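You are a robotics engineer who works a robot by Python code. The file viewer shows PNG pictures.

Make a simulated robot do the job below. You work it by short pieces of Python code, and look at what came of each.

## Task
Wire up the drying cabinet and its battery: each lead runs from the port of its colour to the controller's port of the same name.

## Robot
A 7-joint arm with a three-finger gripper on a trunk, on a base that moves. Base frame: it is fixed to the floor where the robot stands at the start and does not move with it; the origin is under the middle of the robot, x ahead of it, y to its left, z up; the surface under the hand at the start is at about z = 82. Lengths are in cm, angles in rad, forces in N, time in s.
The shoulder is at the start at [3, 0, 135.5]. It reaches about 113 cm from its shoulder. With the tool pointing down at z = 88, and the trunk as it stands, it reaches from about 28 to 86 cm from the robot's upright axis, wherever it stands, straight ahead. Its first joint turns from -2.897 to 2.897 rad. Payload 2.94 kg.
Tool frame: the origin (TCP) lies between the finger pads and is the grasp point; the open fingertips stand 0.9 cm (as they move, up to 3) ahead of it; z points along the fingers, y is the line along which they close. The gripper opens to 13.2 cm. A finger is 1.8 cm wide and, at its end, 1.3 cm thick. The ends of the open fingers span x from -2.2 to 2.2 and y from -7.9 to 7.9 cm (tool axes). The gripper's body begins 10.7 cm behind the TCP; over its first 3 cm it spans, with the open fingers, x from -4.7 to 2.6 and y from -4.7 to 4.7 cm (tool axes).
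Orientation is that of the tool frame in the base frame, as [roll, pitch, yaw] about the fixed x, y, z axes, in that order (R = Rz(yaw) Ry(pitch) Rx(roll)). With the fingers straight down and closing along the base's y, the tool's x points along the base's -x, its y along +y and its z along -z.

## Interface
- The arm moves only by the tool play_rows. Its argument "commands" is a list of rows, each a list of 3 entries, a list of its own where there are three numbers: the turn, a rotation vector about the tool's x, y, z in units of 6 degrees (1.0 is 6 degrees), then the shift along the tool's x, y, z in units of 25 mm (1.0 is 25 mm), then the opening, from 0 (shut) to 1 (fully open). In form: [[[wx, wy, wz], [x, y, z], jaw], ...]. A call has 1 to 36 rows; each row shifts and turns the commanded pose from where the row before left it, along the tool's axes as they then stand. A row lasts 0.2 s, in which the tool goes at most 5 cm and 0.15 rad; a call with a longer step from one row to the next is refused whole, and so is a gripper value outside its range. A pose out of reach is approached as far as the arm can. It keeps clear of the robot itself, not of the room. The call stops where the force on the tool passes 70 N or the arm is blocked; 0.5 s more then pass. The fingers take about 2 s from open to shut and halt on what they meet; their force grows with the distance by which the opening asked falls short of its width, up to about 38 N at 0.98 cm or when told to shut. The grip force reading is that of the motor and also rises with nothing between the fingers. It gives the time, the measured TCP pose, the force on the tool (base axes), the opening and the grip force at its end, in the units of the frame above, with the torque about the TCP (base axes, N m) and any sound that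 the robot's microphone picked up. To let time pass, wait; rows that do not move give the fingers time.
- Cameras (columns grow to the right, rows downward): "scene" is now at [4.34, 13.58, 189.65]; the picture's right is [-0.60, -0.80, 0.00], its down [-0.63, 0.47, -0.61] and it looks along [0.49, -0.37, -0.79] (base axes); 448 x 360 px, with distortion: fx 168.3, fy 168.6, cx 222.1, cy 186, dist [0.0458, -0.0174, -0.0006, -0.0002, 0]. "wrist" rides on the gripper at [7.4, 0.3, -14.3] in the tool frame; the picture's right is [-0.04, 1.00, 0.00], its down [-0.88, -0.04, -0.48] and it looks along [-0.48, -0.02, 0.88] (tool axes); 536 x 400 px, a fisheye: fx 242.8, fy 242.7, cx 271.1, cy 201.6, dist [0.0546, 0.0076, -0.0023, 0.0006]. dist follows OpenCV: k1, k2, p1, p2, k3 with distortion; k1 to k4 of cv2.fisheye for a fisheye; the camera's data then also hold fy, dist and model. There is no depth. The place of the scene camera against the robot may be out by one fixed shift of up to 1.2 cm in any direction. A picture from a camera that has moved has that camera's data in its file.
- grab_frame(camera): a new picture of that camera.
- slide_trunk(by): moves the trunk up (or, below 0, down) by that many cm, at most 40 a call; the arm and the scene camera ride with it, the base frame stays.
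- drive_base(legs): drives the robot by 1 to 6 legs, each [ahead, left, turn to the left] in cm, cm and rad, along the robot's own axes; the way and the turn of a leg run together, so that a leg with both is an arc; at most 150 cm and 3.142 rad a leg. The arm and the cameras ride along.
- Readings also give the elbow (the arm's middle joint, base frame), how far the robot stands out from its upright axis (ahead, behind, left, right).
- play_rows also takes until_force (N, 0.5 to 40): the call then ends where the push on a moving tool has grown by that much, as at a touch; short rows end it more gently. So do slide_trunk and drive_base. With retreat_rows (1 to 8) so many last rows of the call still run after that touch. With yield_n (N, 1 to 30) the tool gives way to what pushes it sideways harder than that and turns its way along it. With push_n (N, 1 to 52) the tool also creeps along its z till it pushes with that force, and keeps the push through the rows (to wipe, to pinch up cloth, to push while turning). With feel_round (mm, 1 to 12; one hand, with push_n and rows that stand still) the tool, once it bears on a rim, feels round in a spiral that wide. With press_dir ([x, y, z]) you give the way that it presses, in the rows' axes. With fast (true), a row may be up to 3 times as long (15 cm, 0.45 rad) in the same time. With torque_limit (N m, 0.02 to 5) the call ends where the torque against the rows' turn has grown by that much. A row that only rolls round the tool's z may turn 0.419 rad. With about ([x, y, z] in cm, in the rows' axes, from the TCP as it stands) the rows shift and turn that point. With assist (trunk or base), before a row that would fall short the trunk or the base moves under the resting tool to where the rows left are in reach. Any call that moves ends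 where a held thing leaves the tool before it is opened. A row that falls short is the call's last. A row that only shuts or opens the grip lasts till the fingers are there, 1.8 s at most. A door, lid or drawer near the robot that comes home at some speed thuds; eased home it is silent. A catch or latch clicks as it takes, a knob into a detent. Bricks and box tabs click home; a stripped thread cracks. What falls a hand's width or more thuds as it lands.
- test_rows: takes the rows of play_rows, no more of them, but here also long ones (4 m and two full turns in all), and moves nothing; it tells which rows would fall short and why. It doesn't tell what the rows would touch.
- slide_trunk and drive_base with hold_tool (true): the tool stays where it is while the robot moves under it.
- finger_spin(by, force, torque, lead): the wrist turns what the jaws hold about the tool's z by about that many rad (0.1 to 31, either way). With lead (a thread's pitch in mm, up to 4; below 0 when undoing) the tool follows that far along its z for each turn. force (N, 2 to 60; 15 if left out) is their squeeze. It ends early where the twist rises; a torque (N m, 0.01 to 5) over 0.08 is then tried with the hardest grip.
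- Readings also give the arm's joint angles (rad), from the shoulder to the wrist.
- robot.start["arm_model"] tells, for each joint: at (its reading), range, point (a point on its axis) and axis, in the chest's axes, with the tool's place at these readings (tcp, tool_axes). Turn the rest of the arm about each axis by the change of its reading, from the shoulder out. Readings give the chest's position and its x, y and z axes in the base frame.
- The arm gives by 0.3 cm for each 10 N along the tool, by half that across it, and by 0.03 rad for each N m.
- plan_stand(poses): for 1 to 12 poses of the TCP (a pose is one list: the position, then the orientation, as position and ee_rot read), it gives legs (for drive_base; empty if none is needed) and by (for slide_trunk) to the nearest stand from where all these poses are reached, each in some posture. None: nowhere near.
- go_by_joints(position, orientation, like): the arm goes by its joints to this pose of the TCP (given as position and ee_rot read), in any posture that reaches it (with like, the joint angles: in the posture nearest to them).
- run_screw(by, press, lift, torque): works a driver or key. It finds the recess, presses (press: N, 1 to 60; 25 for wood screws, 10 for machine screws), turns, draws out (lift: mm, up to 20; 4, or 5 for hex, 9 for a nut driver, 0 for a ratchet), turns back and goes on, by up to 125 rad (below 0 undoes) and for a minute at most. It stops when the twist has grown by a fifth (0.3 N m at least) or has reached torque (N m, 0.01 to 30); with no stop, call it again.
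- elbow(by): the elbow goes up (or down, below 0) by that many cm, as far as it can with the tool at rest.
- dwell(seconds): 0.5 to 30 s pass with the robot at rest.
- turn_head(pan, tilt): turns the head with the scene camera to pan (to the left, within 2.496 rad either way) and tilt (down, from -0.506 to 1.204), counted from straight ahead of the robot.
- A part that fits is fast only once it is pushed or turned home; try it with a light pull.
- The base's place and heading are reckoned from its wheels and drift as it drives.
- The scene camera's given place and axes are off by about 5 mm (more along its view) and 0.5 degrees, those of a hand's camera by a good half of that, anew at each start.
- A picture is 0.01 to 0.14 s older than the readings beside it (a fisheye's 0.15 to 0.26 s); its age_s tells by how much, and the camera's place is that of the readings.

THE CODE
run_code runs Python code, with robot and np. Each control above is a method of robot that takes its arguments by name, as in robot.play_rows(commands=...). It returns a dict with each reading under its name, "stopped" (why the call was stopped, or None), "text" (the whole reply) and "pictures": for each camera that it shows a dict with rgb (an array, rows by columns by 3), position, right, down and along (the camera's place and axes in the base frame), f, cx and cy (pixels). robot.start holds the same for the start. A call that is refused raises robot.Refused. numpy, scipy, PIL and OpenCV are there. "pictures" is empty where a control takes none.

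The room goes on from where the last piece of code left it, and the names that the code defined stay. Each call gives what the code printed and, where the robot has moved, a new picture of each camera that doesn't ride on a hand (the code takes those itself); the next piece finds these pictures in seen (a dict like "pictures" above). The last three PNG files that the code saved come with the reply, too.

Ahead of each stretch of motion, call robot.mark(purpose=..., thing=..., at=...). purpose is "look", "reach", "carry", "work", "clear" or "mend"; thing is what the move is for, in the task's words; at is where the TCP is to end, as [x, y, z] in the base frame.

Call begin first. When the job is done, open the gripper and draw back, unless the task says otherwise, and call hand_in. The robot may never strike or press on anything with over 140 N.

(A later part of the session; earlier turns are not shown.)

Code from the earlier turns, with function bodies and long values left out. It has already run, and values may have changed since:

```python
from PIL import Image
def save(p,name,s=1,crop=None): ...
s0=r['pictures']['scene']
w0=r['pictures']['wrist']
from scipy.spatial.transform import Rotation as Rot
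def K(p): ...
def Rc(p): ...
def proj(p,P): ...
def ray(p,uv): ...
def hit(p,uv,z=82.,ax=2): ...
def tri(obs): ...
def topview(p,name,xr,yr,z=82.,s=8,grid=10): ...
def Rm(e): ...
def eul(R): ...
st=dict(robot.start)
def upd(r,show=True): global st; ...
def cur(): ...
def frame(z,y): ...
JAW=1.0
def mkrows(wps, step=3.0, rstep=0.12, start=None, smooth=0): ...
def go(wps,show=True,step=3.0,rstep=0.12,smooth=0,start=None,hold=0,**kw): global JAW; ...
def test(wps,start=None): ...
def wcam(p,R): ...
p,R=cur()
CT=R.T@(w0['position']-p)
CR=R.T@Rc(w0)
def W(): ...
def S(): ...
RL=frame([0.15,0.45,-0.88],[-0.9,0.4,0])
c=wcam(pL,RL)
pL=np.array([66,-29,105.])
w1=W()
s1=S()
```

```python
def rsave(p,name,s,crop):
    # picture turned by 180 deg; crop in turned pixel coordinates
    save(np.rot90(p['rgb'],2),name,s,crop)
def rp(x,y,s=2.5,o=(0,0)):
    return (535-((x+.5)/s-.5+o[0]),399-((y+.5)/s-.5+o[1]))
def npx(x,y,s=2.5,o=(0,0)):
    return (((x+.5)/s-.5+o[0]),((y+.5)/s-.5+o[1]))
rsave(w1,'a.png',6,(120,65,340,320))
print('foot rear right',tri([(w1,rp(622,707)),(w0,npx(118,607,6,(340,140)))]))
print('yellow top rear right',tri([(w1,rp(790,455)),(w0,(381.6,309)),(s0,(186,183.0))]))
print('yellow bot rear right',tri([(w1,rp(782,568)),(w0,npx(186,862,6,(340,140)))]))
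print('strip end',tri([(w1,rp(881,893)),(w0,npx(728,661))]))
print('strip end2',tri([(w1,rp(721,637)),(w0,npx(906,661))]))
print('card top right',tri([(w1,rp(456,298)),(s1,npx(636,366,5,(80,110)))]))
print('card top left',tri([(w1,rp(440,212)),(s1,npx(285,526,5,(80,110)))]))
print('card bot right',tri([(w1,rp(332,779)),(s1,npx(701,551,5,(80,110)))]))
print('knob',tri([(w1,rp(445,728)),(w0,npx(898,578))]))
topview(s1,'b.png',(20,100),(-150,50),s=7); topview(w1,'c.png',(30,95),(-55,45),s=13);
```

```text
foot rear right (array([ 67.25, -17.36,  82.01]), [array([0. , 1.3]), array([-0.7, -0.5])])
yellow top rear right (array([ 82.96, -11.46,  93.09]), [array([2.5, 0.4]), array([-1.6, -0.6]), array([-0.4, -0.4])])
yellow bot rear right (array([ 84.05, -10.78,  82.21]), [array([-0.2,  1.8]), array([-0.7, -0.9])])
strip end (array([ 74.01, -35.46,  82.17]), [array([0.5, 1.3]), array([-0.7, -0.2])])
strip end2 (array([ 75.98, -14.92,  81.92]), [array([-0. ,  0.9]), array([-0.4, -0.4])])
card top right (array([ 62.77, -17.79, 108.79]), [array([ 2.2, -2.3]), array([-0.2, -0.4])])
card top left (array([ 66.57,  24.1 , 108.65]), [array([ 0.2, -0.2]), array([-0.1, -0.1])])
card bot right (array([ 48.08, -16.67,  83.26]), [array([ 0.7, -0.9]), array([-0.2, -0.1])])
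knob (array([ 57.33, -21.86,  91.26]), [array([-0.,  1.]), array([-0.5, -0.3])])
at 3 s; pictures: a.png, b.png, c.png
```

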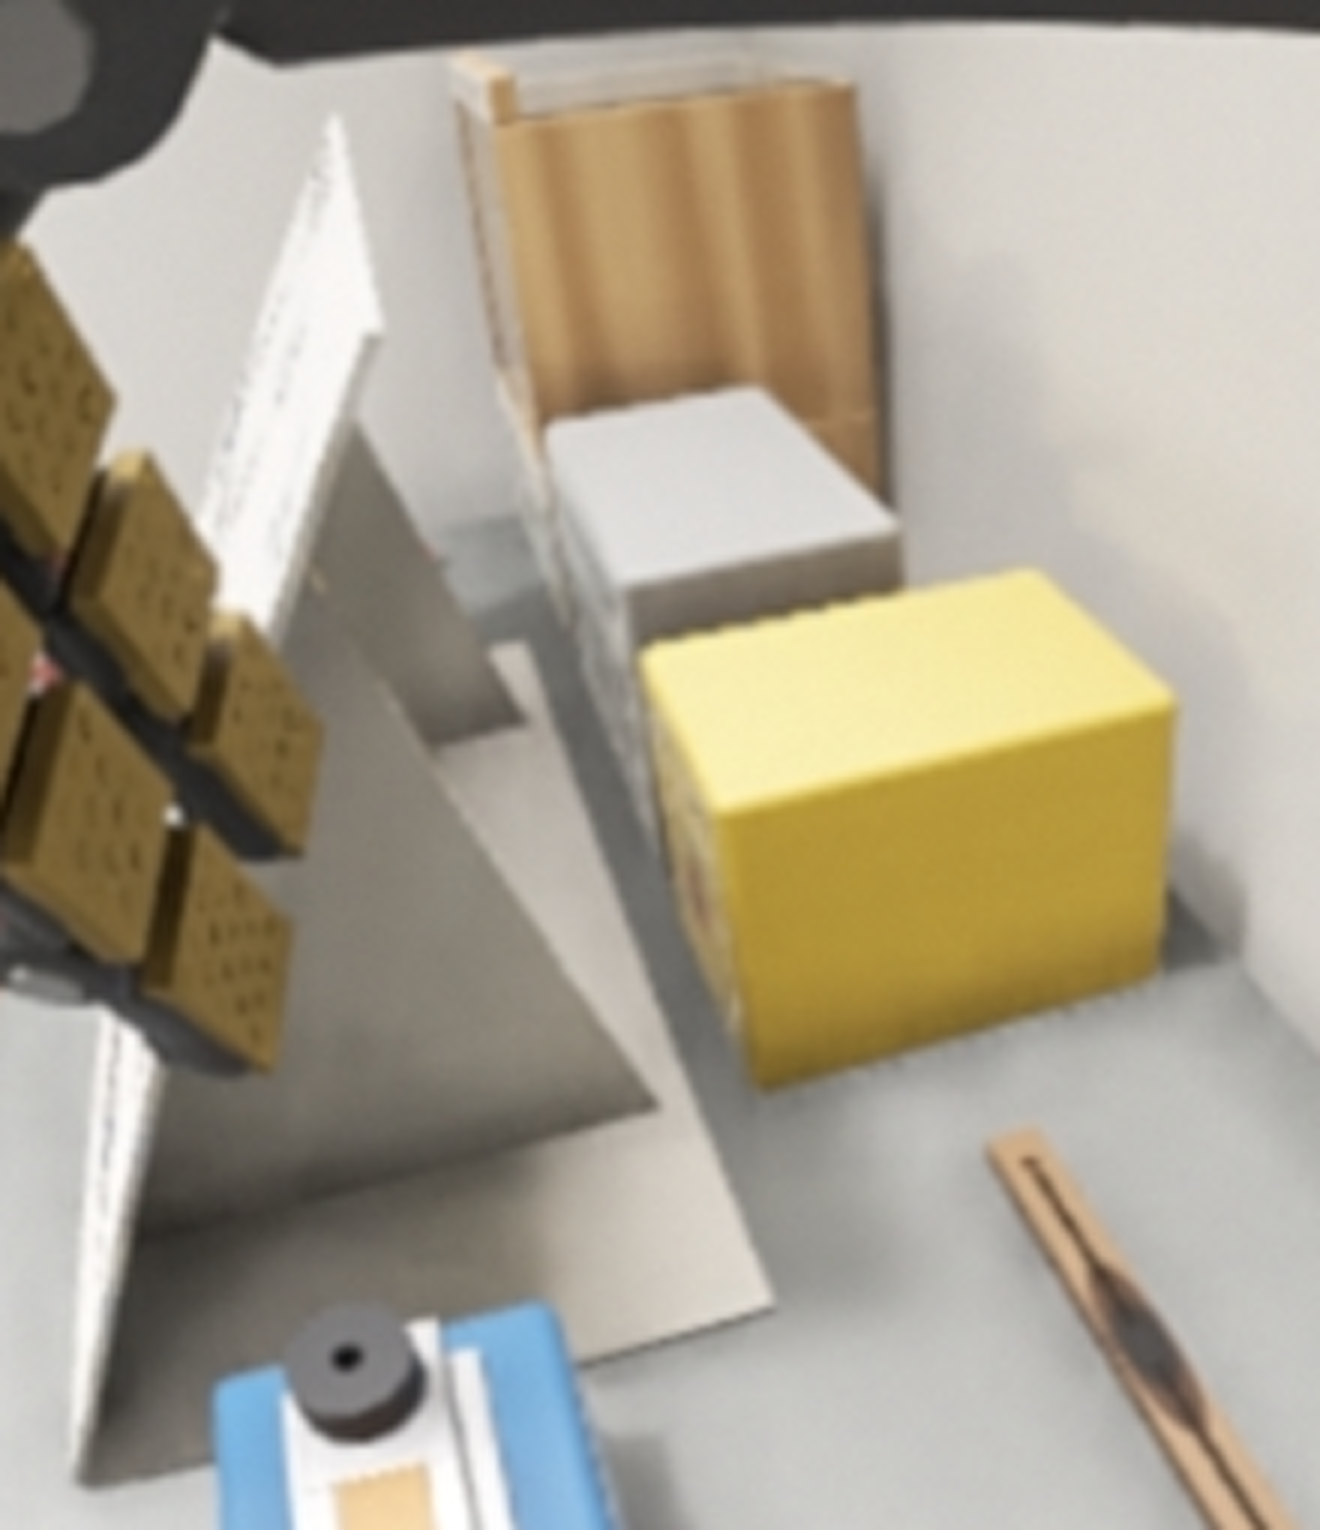

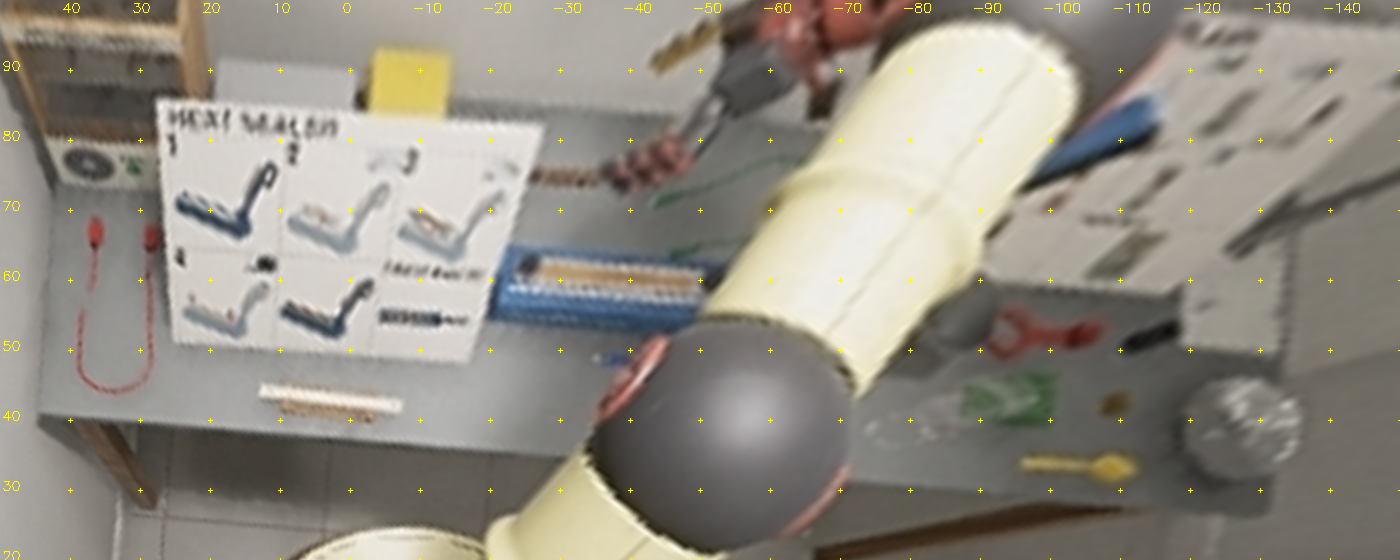

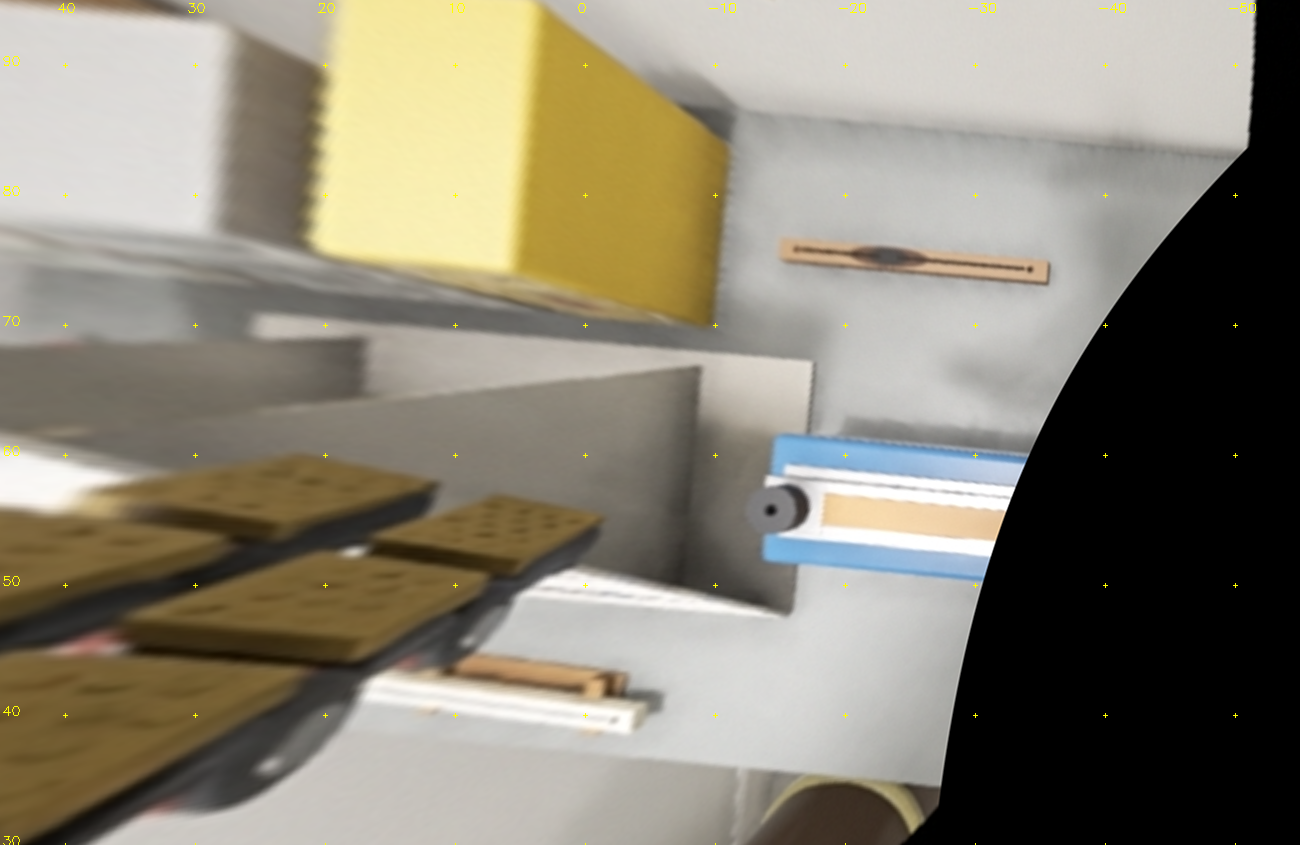

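```python
a=topview(w0,None,(34,54),(-62,-30),z=82.5,s=36,grid=5); b=topview(w0,None,(58,86),(-70,-38),z=82.5,s=36,grid=5)
Image.fromarray(np.vstack([b,a])).save('a.png')
ims=[S() for i in range(6)]; s1=dict(ims[0]); s1['rgb']=np.mean([i['rgb'] for i in ims],0).astype(np.uint8)
topview(s1,'b.png',(38,85),(15,48),z=82.5,s=24,grid=5)
save(s1,'c.png',5,(230,100,448,340))
print(hit(s1,(402,267),0),hit(s1,(447,250),70))
```

```text
[ -70.62 -158.95   -0.  ] [ -57.03 -132.04   70.  ]
at 3 s; pictures: a.png, b.png, c.png
```

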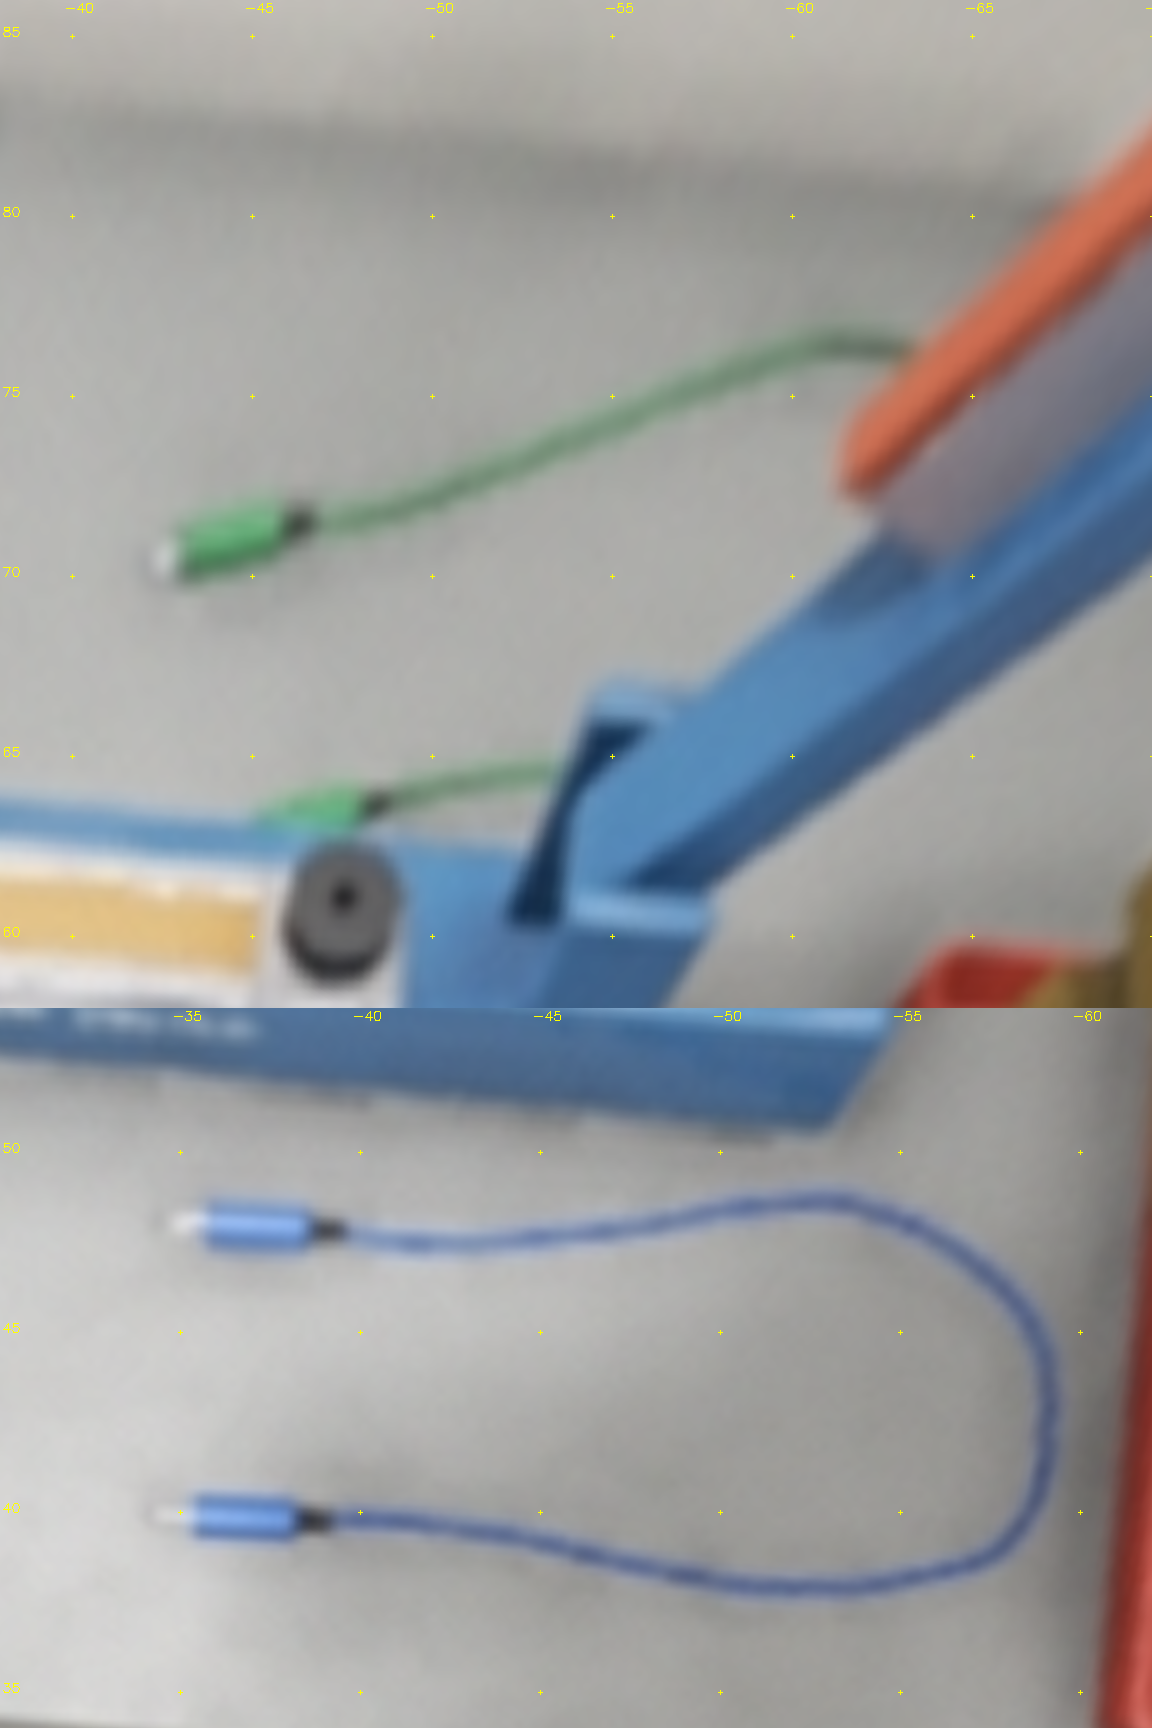

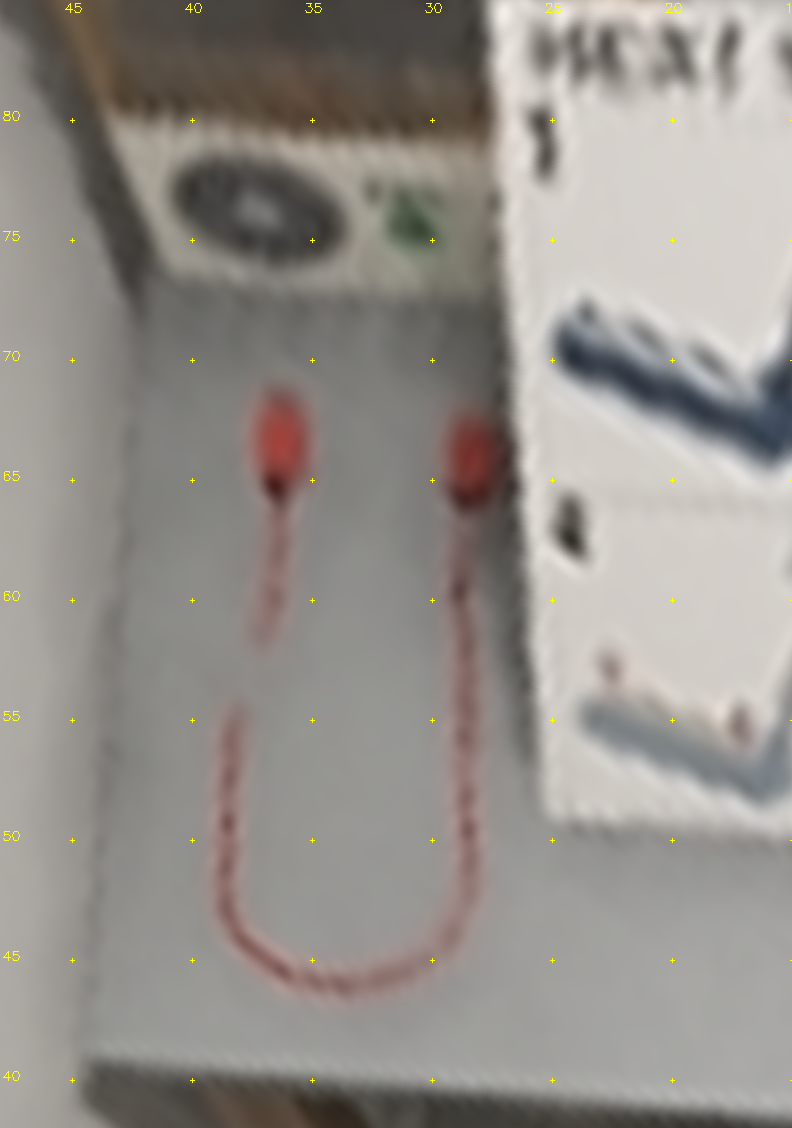

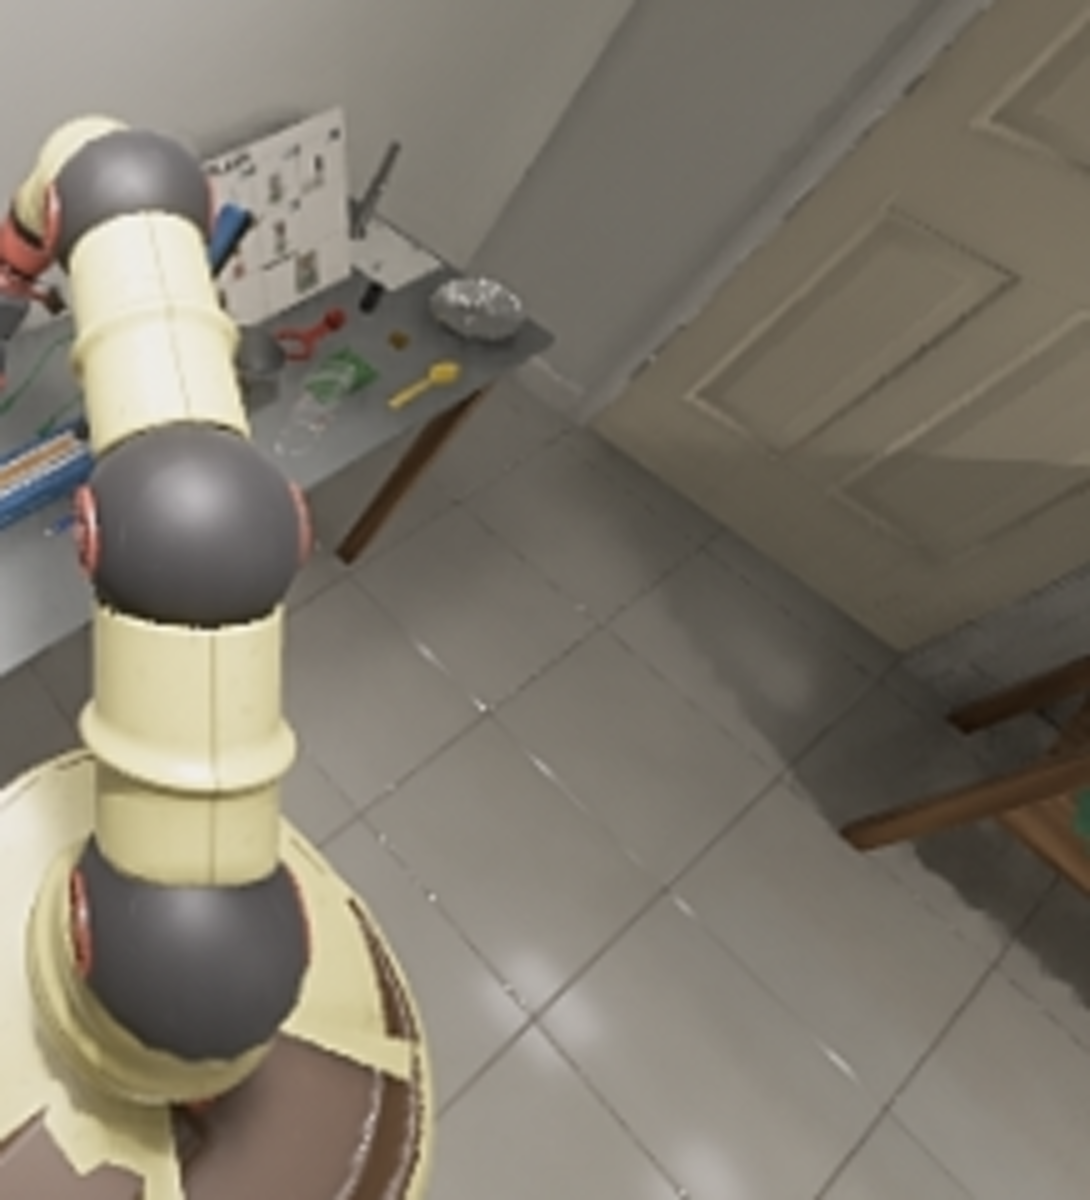

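```python
robot.mark(purpose='look',thing='a free place for the card that blocks the ports',at=st['position'])
upd(robot.turn_head(pan=-2.45,tilt=0.75)); s2=S(); save(s2,'a.png',3); print(s2['position'])
```

```text
{'stopped': None, 'time_s': 5.7, 'position': [66.02, -29.0, 105.03], 'ee_rot': [3.099, 0.489, -1.987], 'wrist_force': [-0.6, -0.5, -0.2], 'wrist_torque': [-0.02, 0.02, -0.03], 'opening': 13.2, 'grip_force': 0.0, 'joint angles': [0.609, 0.768, 0.496, 1.061, 0.557, 1.033, -2.115], 'robot x, y, heading': [-0.37, 0.28, 0.002]}
[ -9.22  12.54 191.12]
at 6 s; pictures: scene, a.png
```

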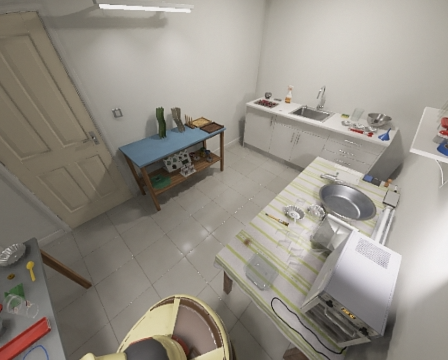

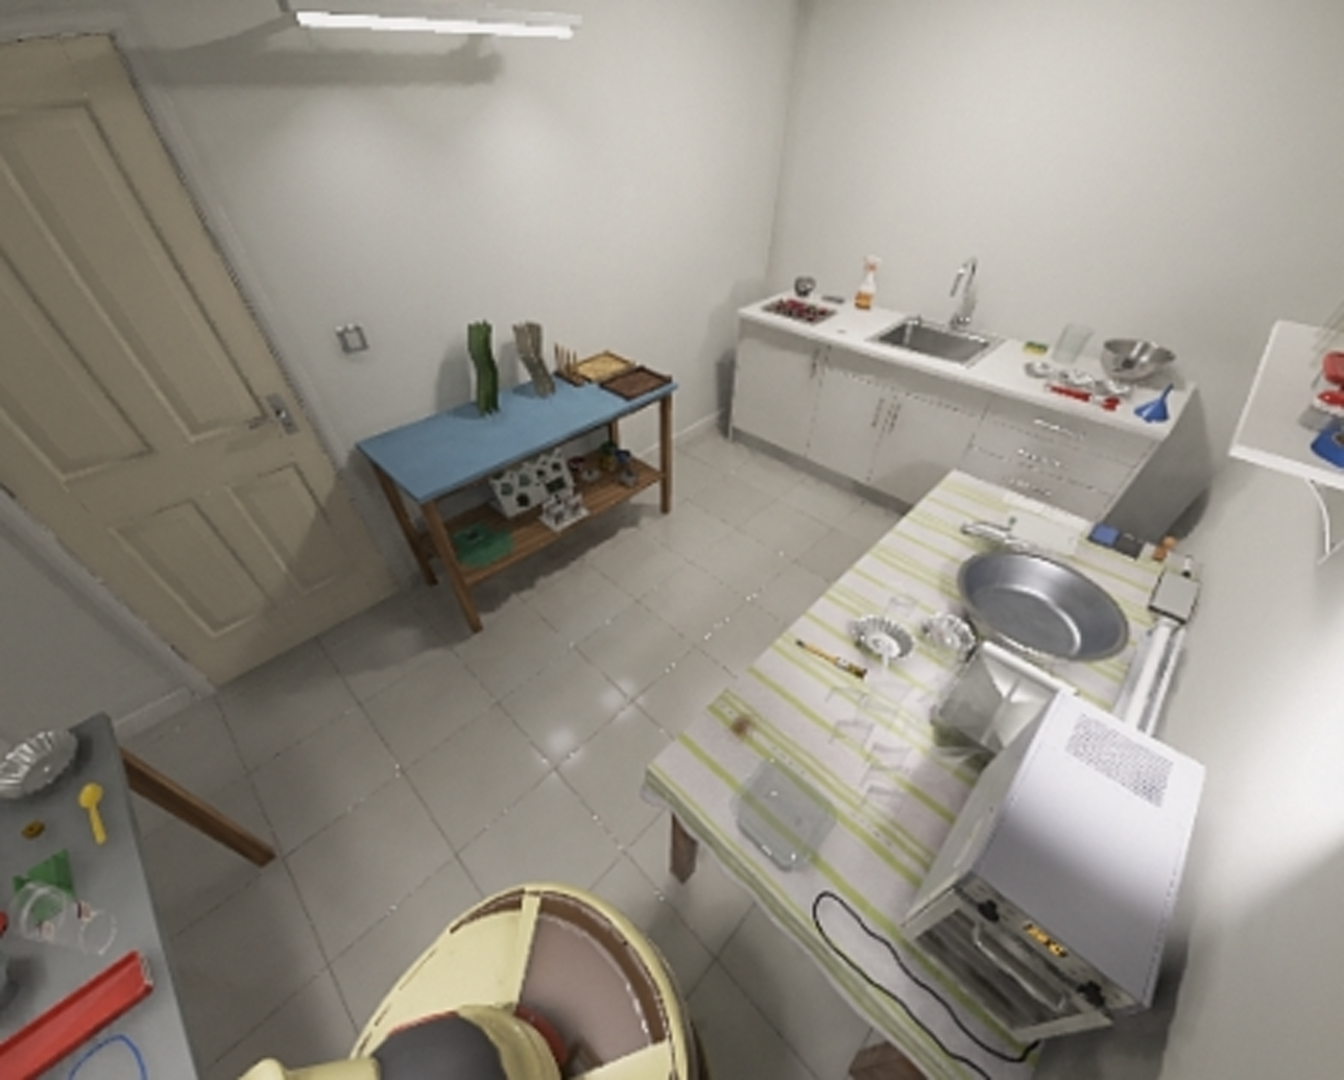

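```python
print(hit(s2,npx(682,880,3),0),hit(s2,npx(476,630,3),0))
for z in (70,75,80,85,90): print(z,hit(s2,npx(646,768,3),z),hit(s2,npx(420,500,3),z),hit(s2,npx(358,443,3),z))
topview(s2,'a.png',(-190,20),(-80,90),z=76,s=6); topview(s2,'b.png',(-200,60),(-230,0),z=80,s=5,grid=20);
```

```text
[-52.56 -15.78   0.  ] [ -70.96 -156.28    0.  ]
70 [-49.38 -26.61  70.  ] [ -73.41 -167.1    70.  ] [ -79.15 -227.27   70.  ]
75 [-47.73 -25.    75.  ] [ -70.76 -159.69   75.  ] [ -76.26 -217.37   75.  ]
80 [-46.07 -23.38  80.  ] [ -68.11 -152.27   80.  ] [ -73.38 -207.47   80.  ]
85 [-44.41 -21.76  85.  ] [ -65.46 -144.85   85.  ] [ -70.49 -197.57   85.  ]
90 [-42.75 -20.15  90.  ] [ -62.81 -137.44   90.  ] [ -67.6  -187.67   90.  ]
at 6 s; pictures: a.png, b.png
```

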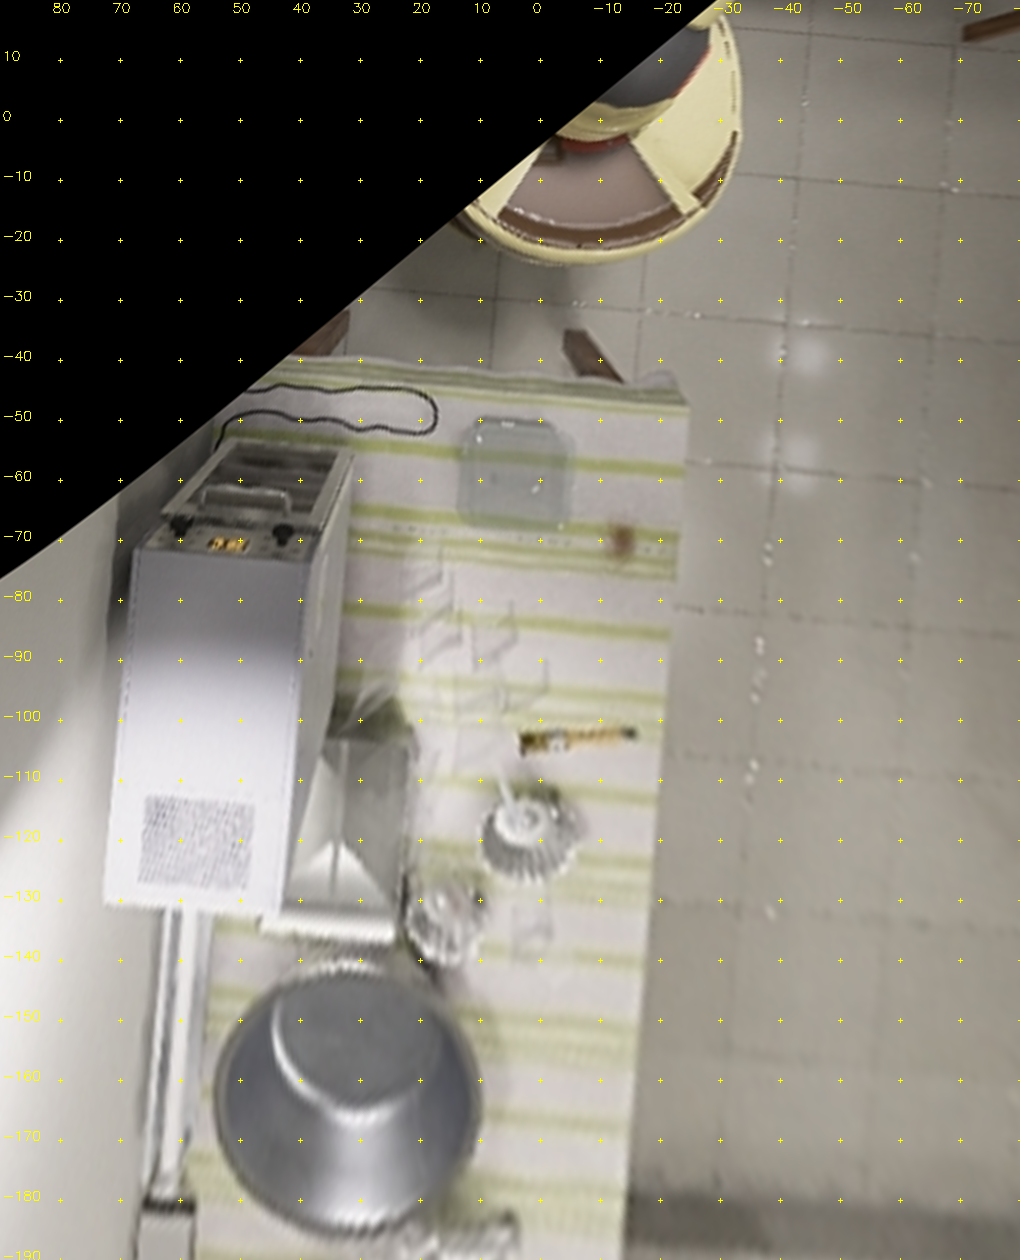

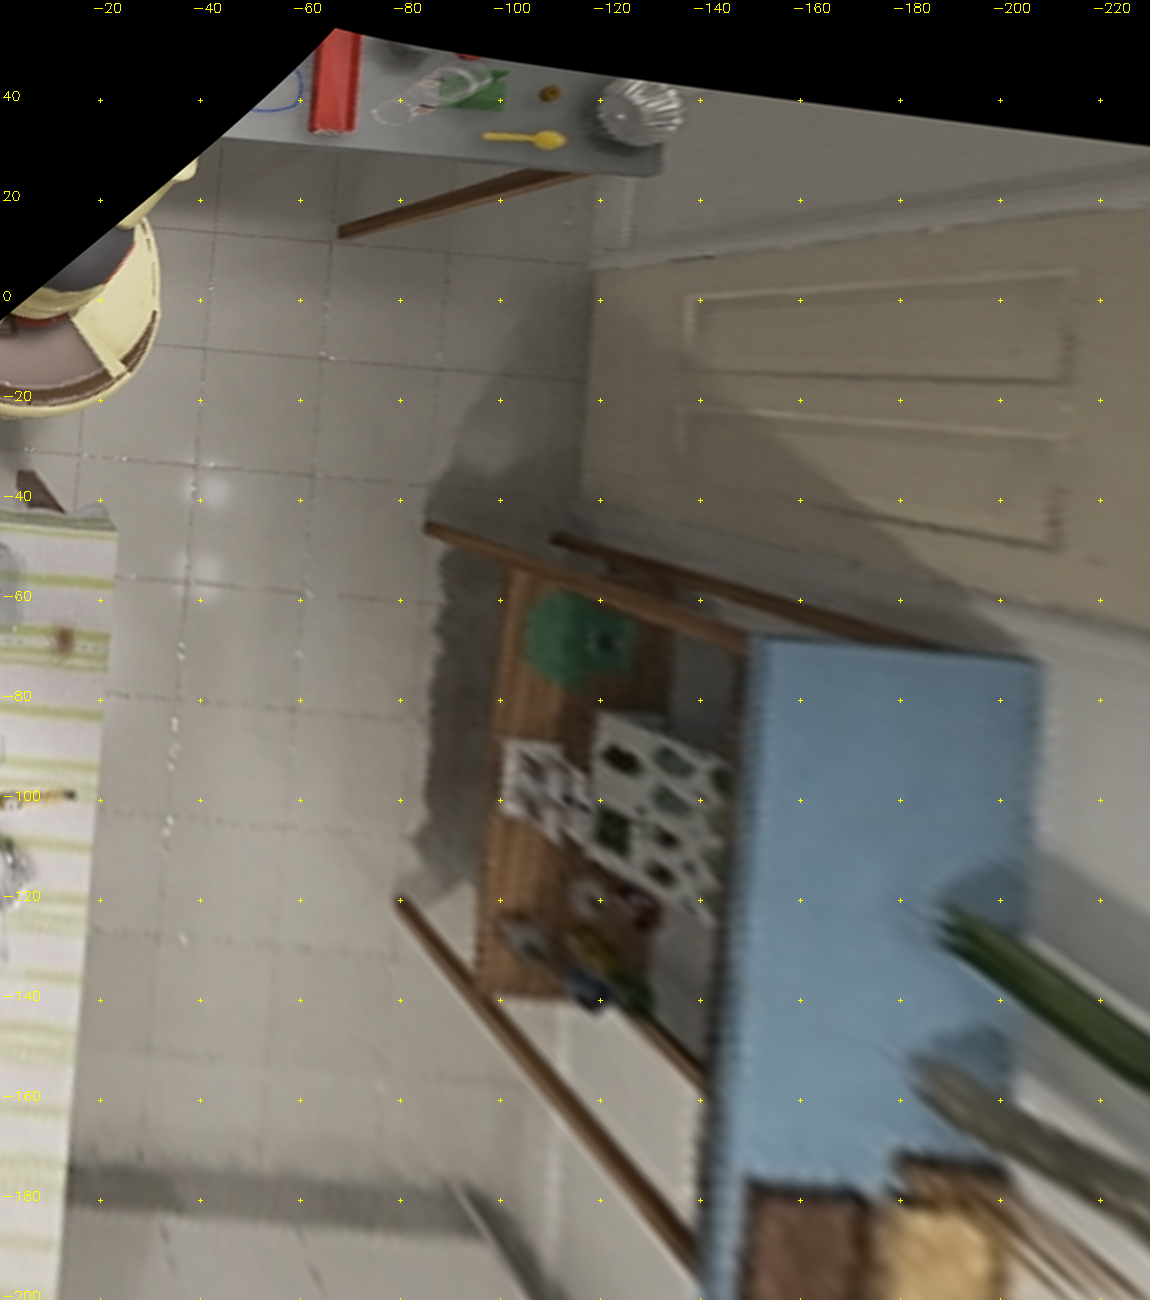

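```python
ang=np.radians(-4.6); U=np.array([np.cos(ang),np.sin(ang),0]); V=np.array([-np.sin(ang),np.cos(ang),0]); Z=np.array([0,0,1.])
e=U*.5+Z*np.cos(np.pi/6); nf=-U*np.cos(np.pi/6)+Z*.5
ctop=np.array([64.7,3.15,108.7]); RC=frame(-e,nf)
robot.mark(purpose='reach',thing='card that blocks the ports',at=(ctop-1.5*e).tolist())
wps=[([68,-23,115.5],Rot.from_matrix(np.array([RL,RC])).mean([.7,.3]).as_matrix(),0.7),(ctop+6.5*e,RC,0.35)]
test(wps+[(ctop-1.5*e,RC,0.35),(ctop-1.5*e+15*Z-5*U,RC,0.35)])
upd(robot.turn_head(pan=-0.3,tilt=0.9),False)
go(wps,step=3.5,smooth=1,hold=2)
w2=W(); s3=S()
rsave(w2,'a.png',2.5,None); save(s3,'b.png',5,(110,80,350,280))
```

```text
every row is in reach
{'stopped': None, 'time_s': 11.8, 'position': [67.82, 2.86, 114.64], 'ee_rot': [2.617, 0.0, -1.649], 'wrist_force': [-0.2, 0.3, -0.6], 'wrist_torque': [-0.01, -0.01, 0.01], 'opening': 4.54, 'grip_force': 0.0, 'joint angles': [-0.023, 0.873, 0.29, 0.92, 0.051, 1.576, -1.484], 'robot x, y, heading': [-0.37, 0.28, 0.002]}
['mean force: [-0.07, 0.37, 0.11]', "joints allow a turn about the tool's z of: [4.363, -1.396]"]
at 12 s; pictures: scene, a.png, b.png
```

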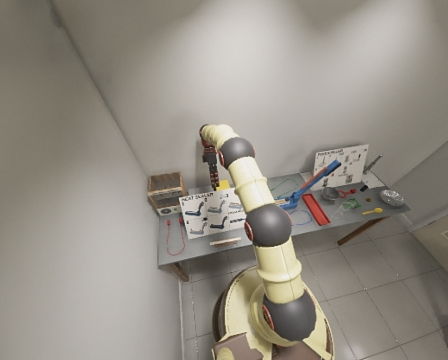

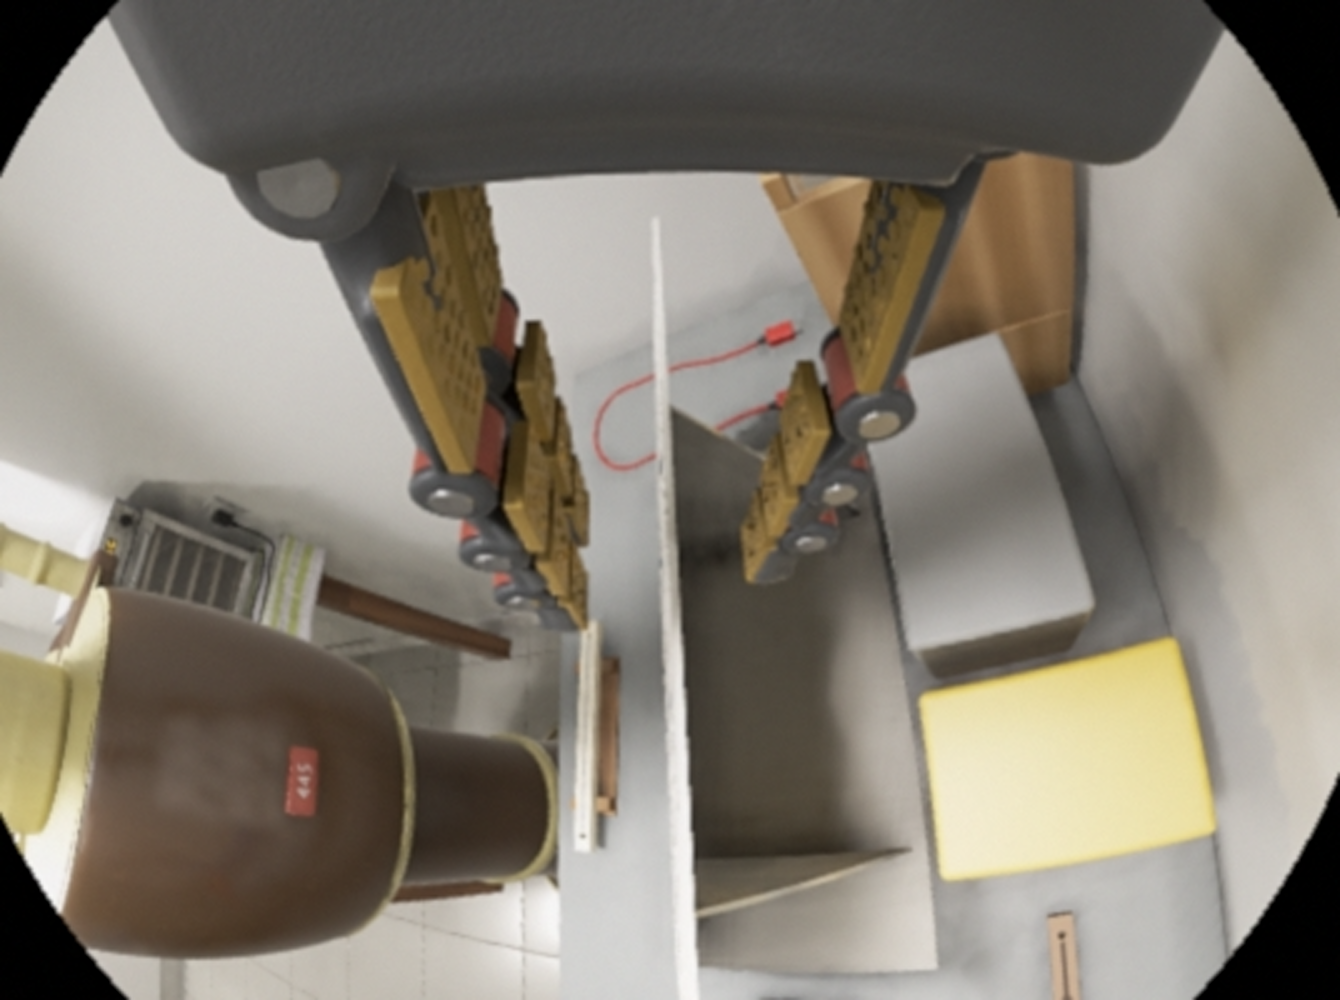

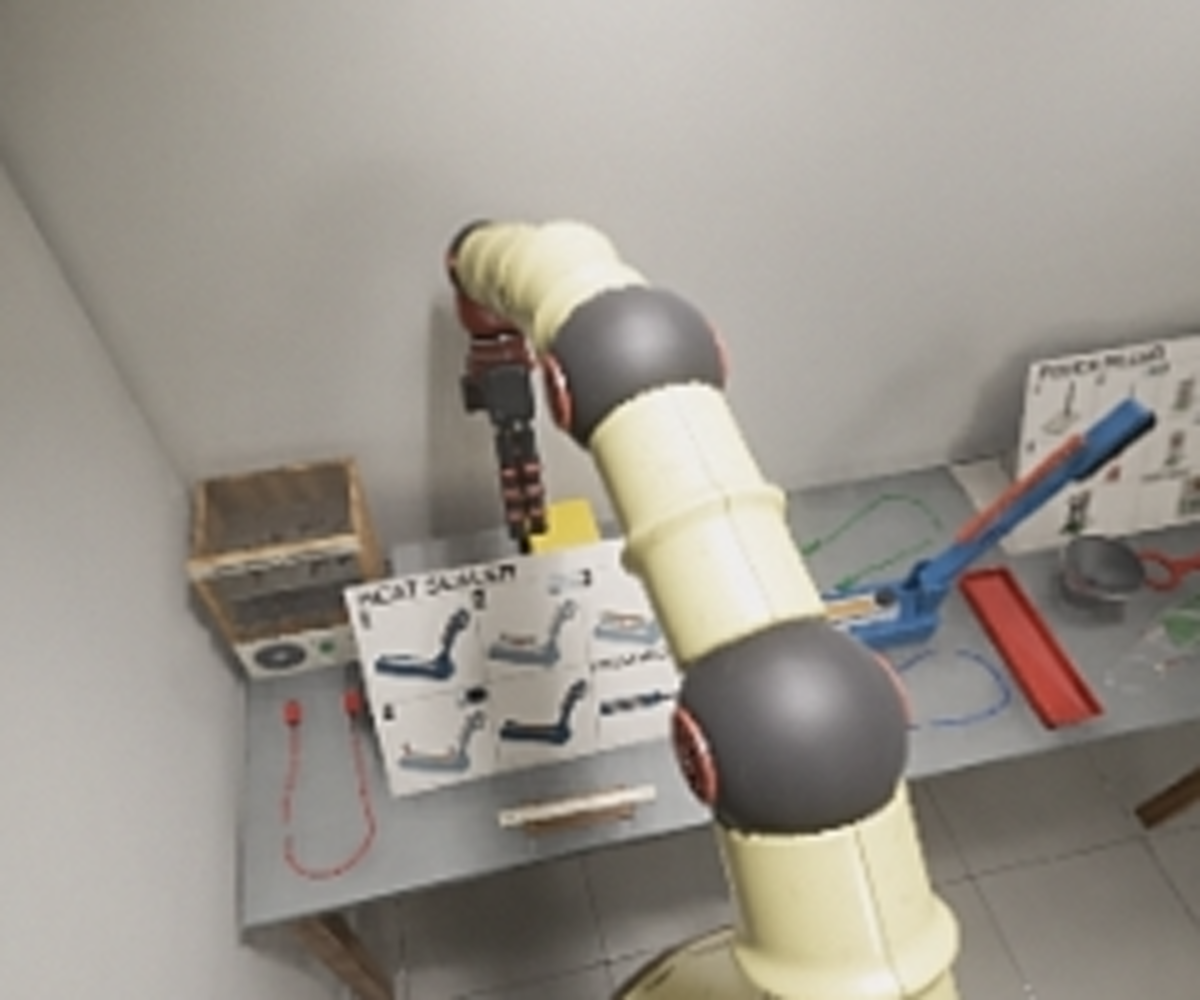

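```python
tc=wcam(np.zeros(3),np.eye(3))
print('open: single tip',hit(tc,rp(912,543),0.9,0),hit(tc,rp(898,491),-0.9,0),' double tip',hit(tc,rp(414,608),2.2,0),hit(tc,rp(421,554),0.4,0),hit(tc,rp(428,519),-0.4,0),hit(tc,rp(434,470),-2.2,0))
print('4.5: single tip',hit(tc,rp(746,582),0.9,0),hit(tc,rp(741,528),-0.9,0),' double tip',hit(tc,rp(587,627),2.2,0),hit(tc,rp(588,540),-0.4,0),hit(tc,rp(589,497),-2.2,0))
print('4.5: single pad root',hit(tc,rp(812,425),0.9,0),hit(tc,rp(795,363),-0.9,0),' double root',hit(tc,rp(521,508),2.2,0),hit(tc,rp(541,322),-2.2,0))
print('card top left',tri([(w1,rp(440,212)),(w2,rp(656,217))]))
print('foot rear right',tri([(w1,rp(622,707)),(w2,rp(937,968))]))
print('gusset',tri([(w1,rp(574,623)),(w2,rp(911,850))]))
print('yellow TRR',tri([(w1,rp(790,455)),(w2,rp(1215,830))]))
print('yellow TFR',tri([(w1,rp(600,501)),(w2,rp(942,881))]))
print('yellow TFL',tri([(w1,rp(567,433)),(w2,rp(919,693))]))
print('grey TFR',tri([(w1,rp(560,407)),(w2,rp(909,650))]))
print('grey TRR',tri([(w1,rp(675,381)),(w2,rp(1094,608))]))
print('grey TRL',tri([(w1,rp(615,323)),(w2,rp(997,334))]))
print('strip',tri([(w1,rp(721,637)),(w2,rp(1060,914))]))
print('holder',tri([(w1,rp(238,686)),(w2,rp(584,850))]))
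print('red plug',hit(w2,rp(780,333),82.5), 'wall',hit(w2,rp(577,375),82))
rsave(w2,'a.png',14,(280,110,350,180))
```

```text
open: single tip [ 0.9  -7.34  1.19] [-0.9  -7.34  1.3 ]  double tip [2.2  7.06 1.42] [0.4  7.18 1.74] [-0.4   6.81  1.02] [-2.2   6.94  1.22]
4.5: single tip [ 0.9  -2.67  3.65] [-0.9  -2.66  3.46]  double tip [2.2  2.32 3.51] [-0.4   2.23  2.83] [-2.2   2.28  3.35]
4.5: single pad root [ 0.9  -2.87 -4.94] [-0.9  -2.88 -4.67]  double root [ 2.2   2.69 -4.44] [-2.2   2.54 -4.8 ]
card top left (array([ 66.68,  24.71, 108.66]), [array([0.1, 0. ]), array([-0.1, -0. ])])
foot rear right (array([ 67.13, -18.  ,  82.51]), [array([-0.5,  0. ]), array([0.4, 0.1])])
gusset (array([66.81, -9.59, 82.73]), [array([-0.4, -0. ]), array([0.5, 0. ])])
yellow TRR (array([ 83.51, -11.6 ,  92.95]), [array([-0.5,  0.1]), array([0.7, 0.1])])
yellow TFR (array([ 69.78, -10.44,  93.03]), [array([-0.1, -0. ]), array([0.2, 0. ])])
yellow TFL (array([70.72, -0.49, 93.11]), [array([-0., -0.]), array([ 0.1, -0. ])])
grey TFR (array([70.94,  1.68, 94.39]), [array([ 0.2, -0. ]), array([-0.3, -0. ])])
grey TRR (array([80.64,  0.72, 94.65]), [array([-0.2,  0. ]), array([ 0.3, -0. ])])
grey TRL (array([82.2 , 18.22, 94.8 ]), [array([-0.3,  0. ]), array([ 0.5, -0.1])])
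strip (array([ 75.54, -15.88,  82.83]), [array([-0.6,  0.1]), array([0.6, 0.1])])
holder (array([41.26, -6.59, 84.13]), [array([0.3, 0. ]), array([-0.3,  0. ])])
red plug [67.09 36.98 82.5 ] wall [42.22 45.32 82.  ]
at 12 s; pictures: a.png
```

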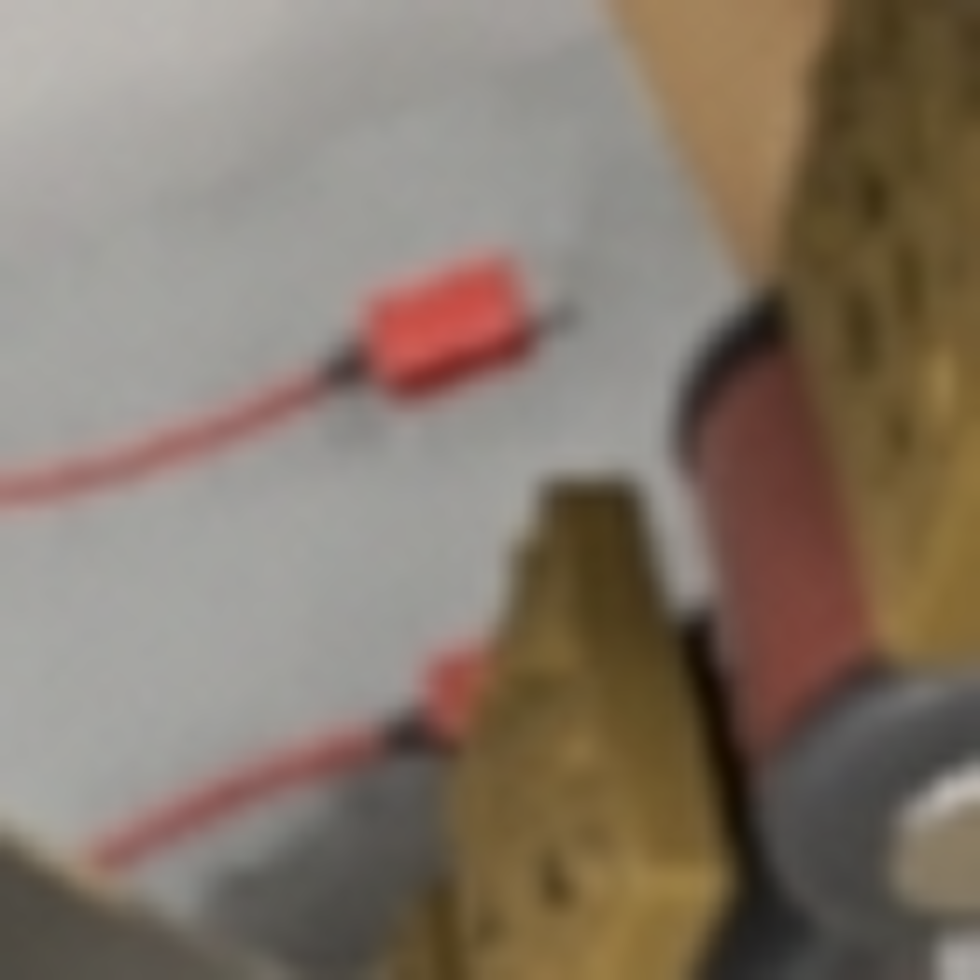

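```python
p,R=cur(); pg=p-e*10.7+nf*0.1
robot.mark(purpose='reach',thing='card that blocks the ports',at=pg.tolist())
go([(pg,RC,0.25)],step=1.5)
def grip(j,n=1,show=True,**kw):
    global JAW
    r=robot.play_rows(commands=[[[0,0,0],[0,0,0],j]]*n,**kw); JAW=j; return upd(r,show)
grip(0,3)
w3=W(); rsave(w3,'a.png',2,None)
card_grasp=cur()
```

```text
{'stopped': None, 'time_s': 13.9, 'position': [62.46, 3.3, 105.25], 'ee_rot': [2.615, 0.0, -1.649], 'wrist_force': [0.4, -0.1, 0.7], 'wrist_torque': [0.01, -0.02, 0.01], 'opening': 3.29, 'grip_force': 0.1, 'joint angles': [-0.031, 0.822, 0.424, 1.07, 0.056, 1.346, -1.487], 'robot x, y, heading': [-0.37, 0.28, 0.002]}
["joints allow a turn about the tool's z of: [4.363, -1.396]"]
{'stopped': None, 'time_s': 15.6, 'position': [62.43, 3.25, 105.25], 'ee_rot': [2.623, -0.005, -1.647], 'wrist_force': [0.4, 0.6, 1.1], 'wrist_torque': [0.0, 0.02, 0.0], 'opening': 0.29, 'grip_force': 35.5, 'joint angles': [-0.031, 0.813, 0.428, 1.077, 0.052, 1.333, -1.485], 'robot x, y, heading': [-0.37, 0.28, 0.002]}
['mean force: [0.53, 0.11, -0.22]', "joints allow a turn about the tool's z of: [4.363, -1.396]"]
at 16 s; pictures: scene, a.png
```

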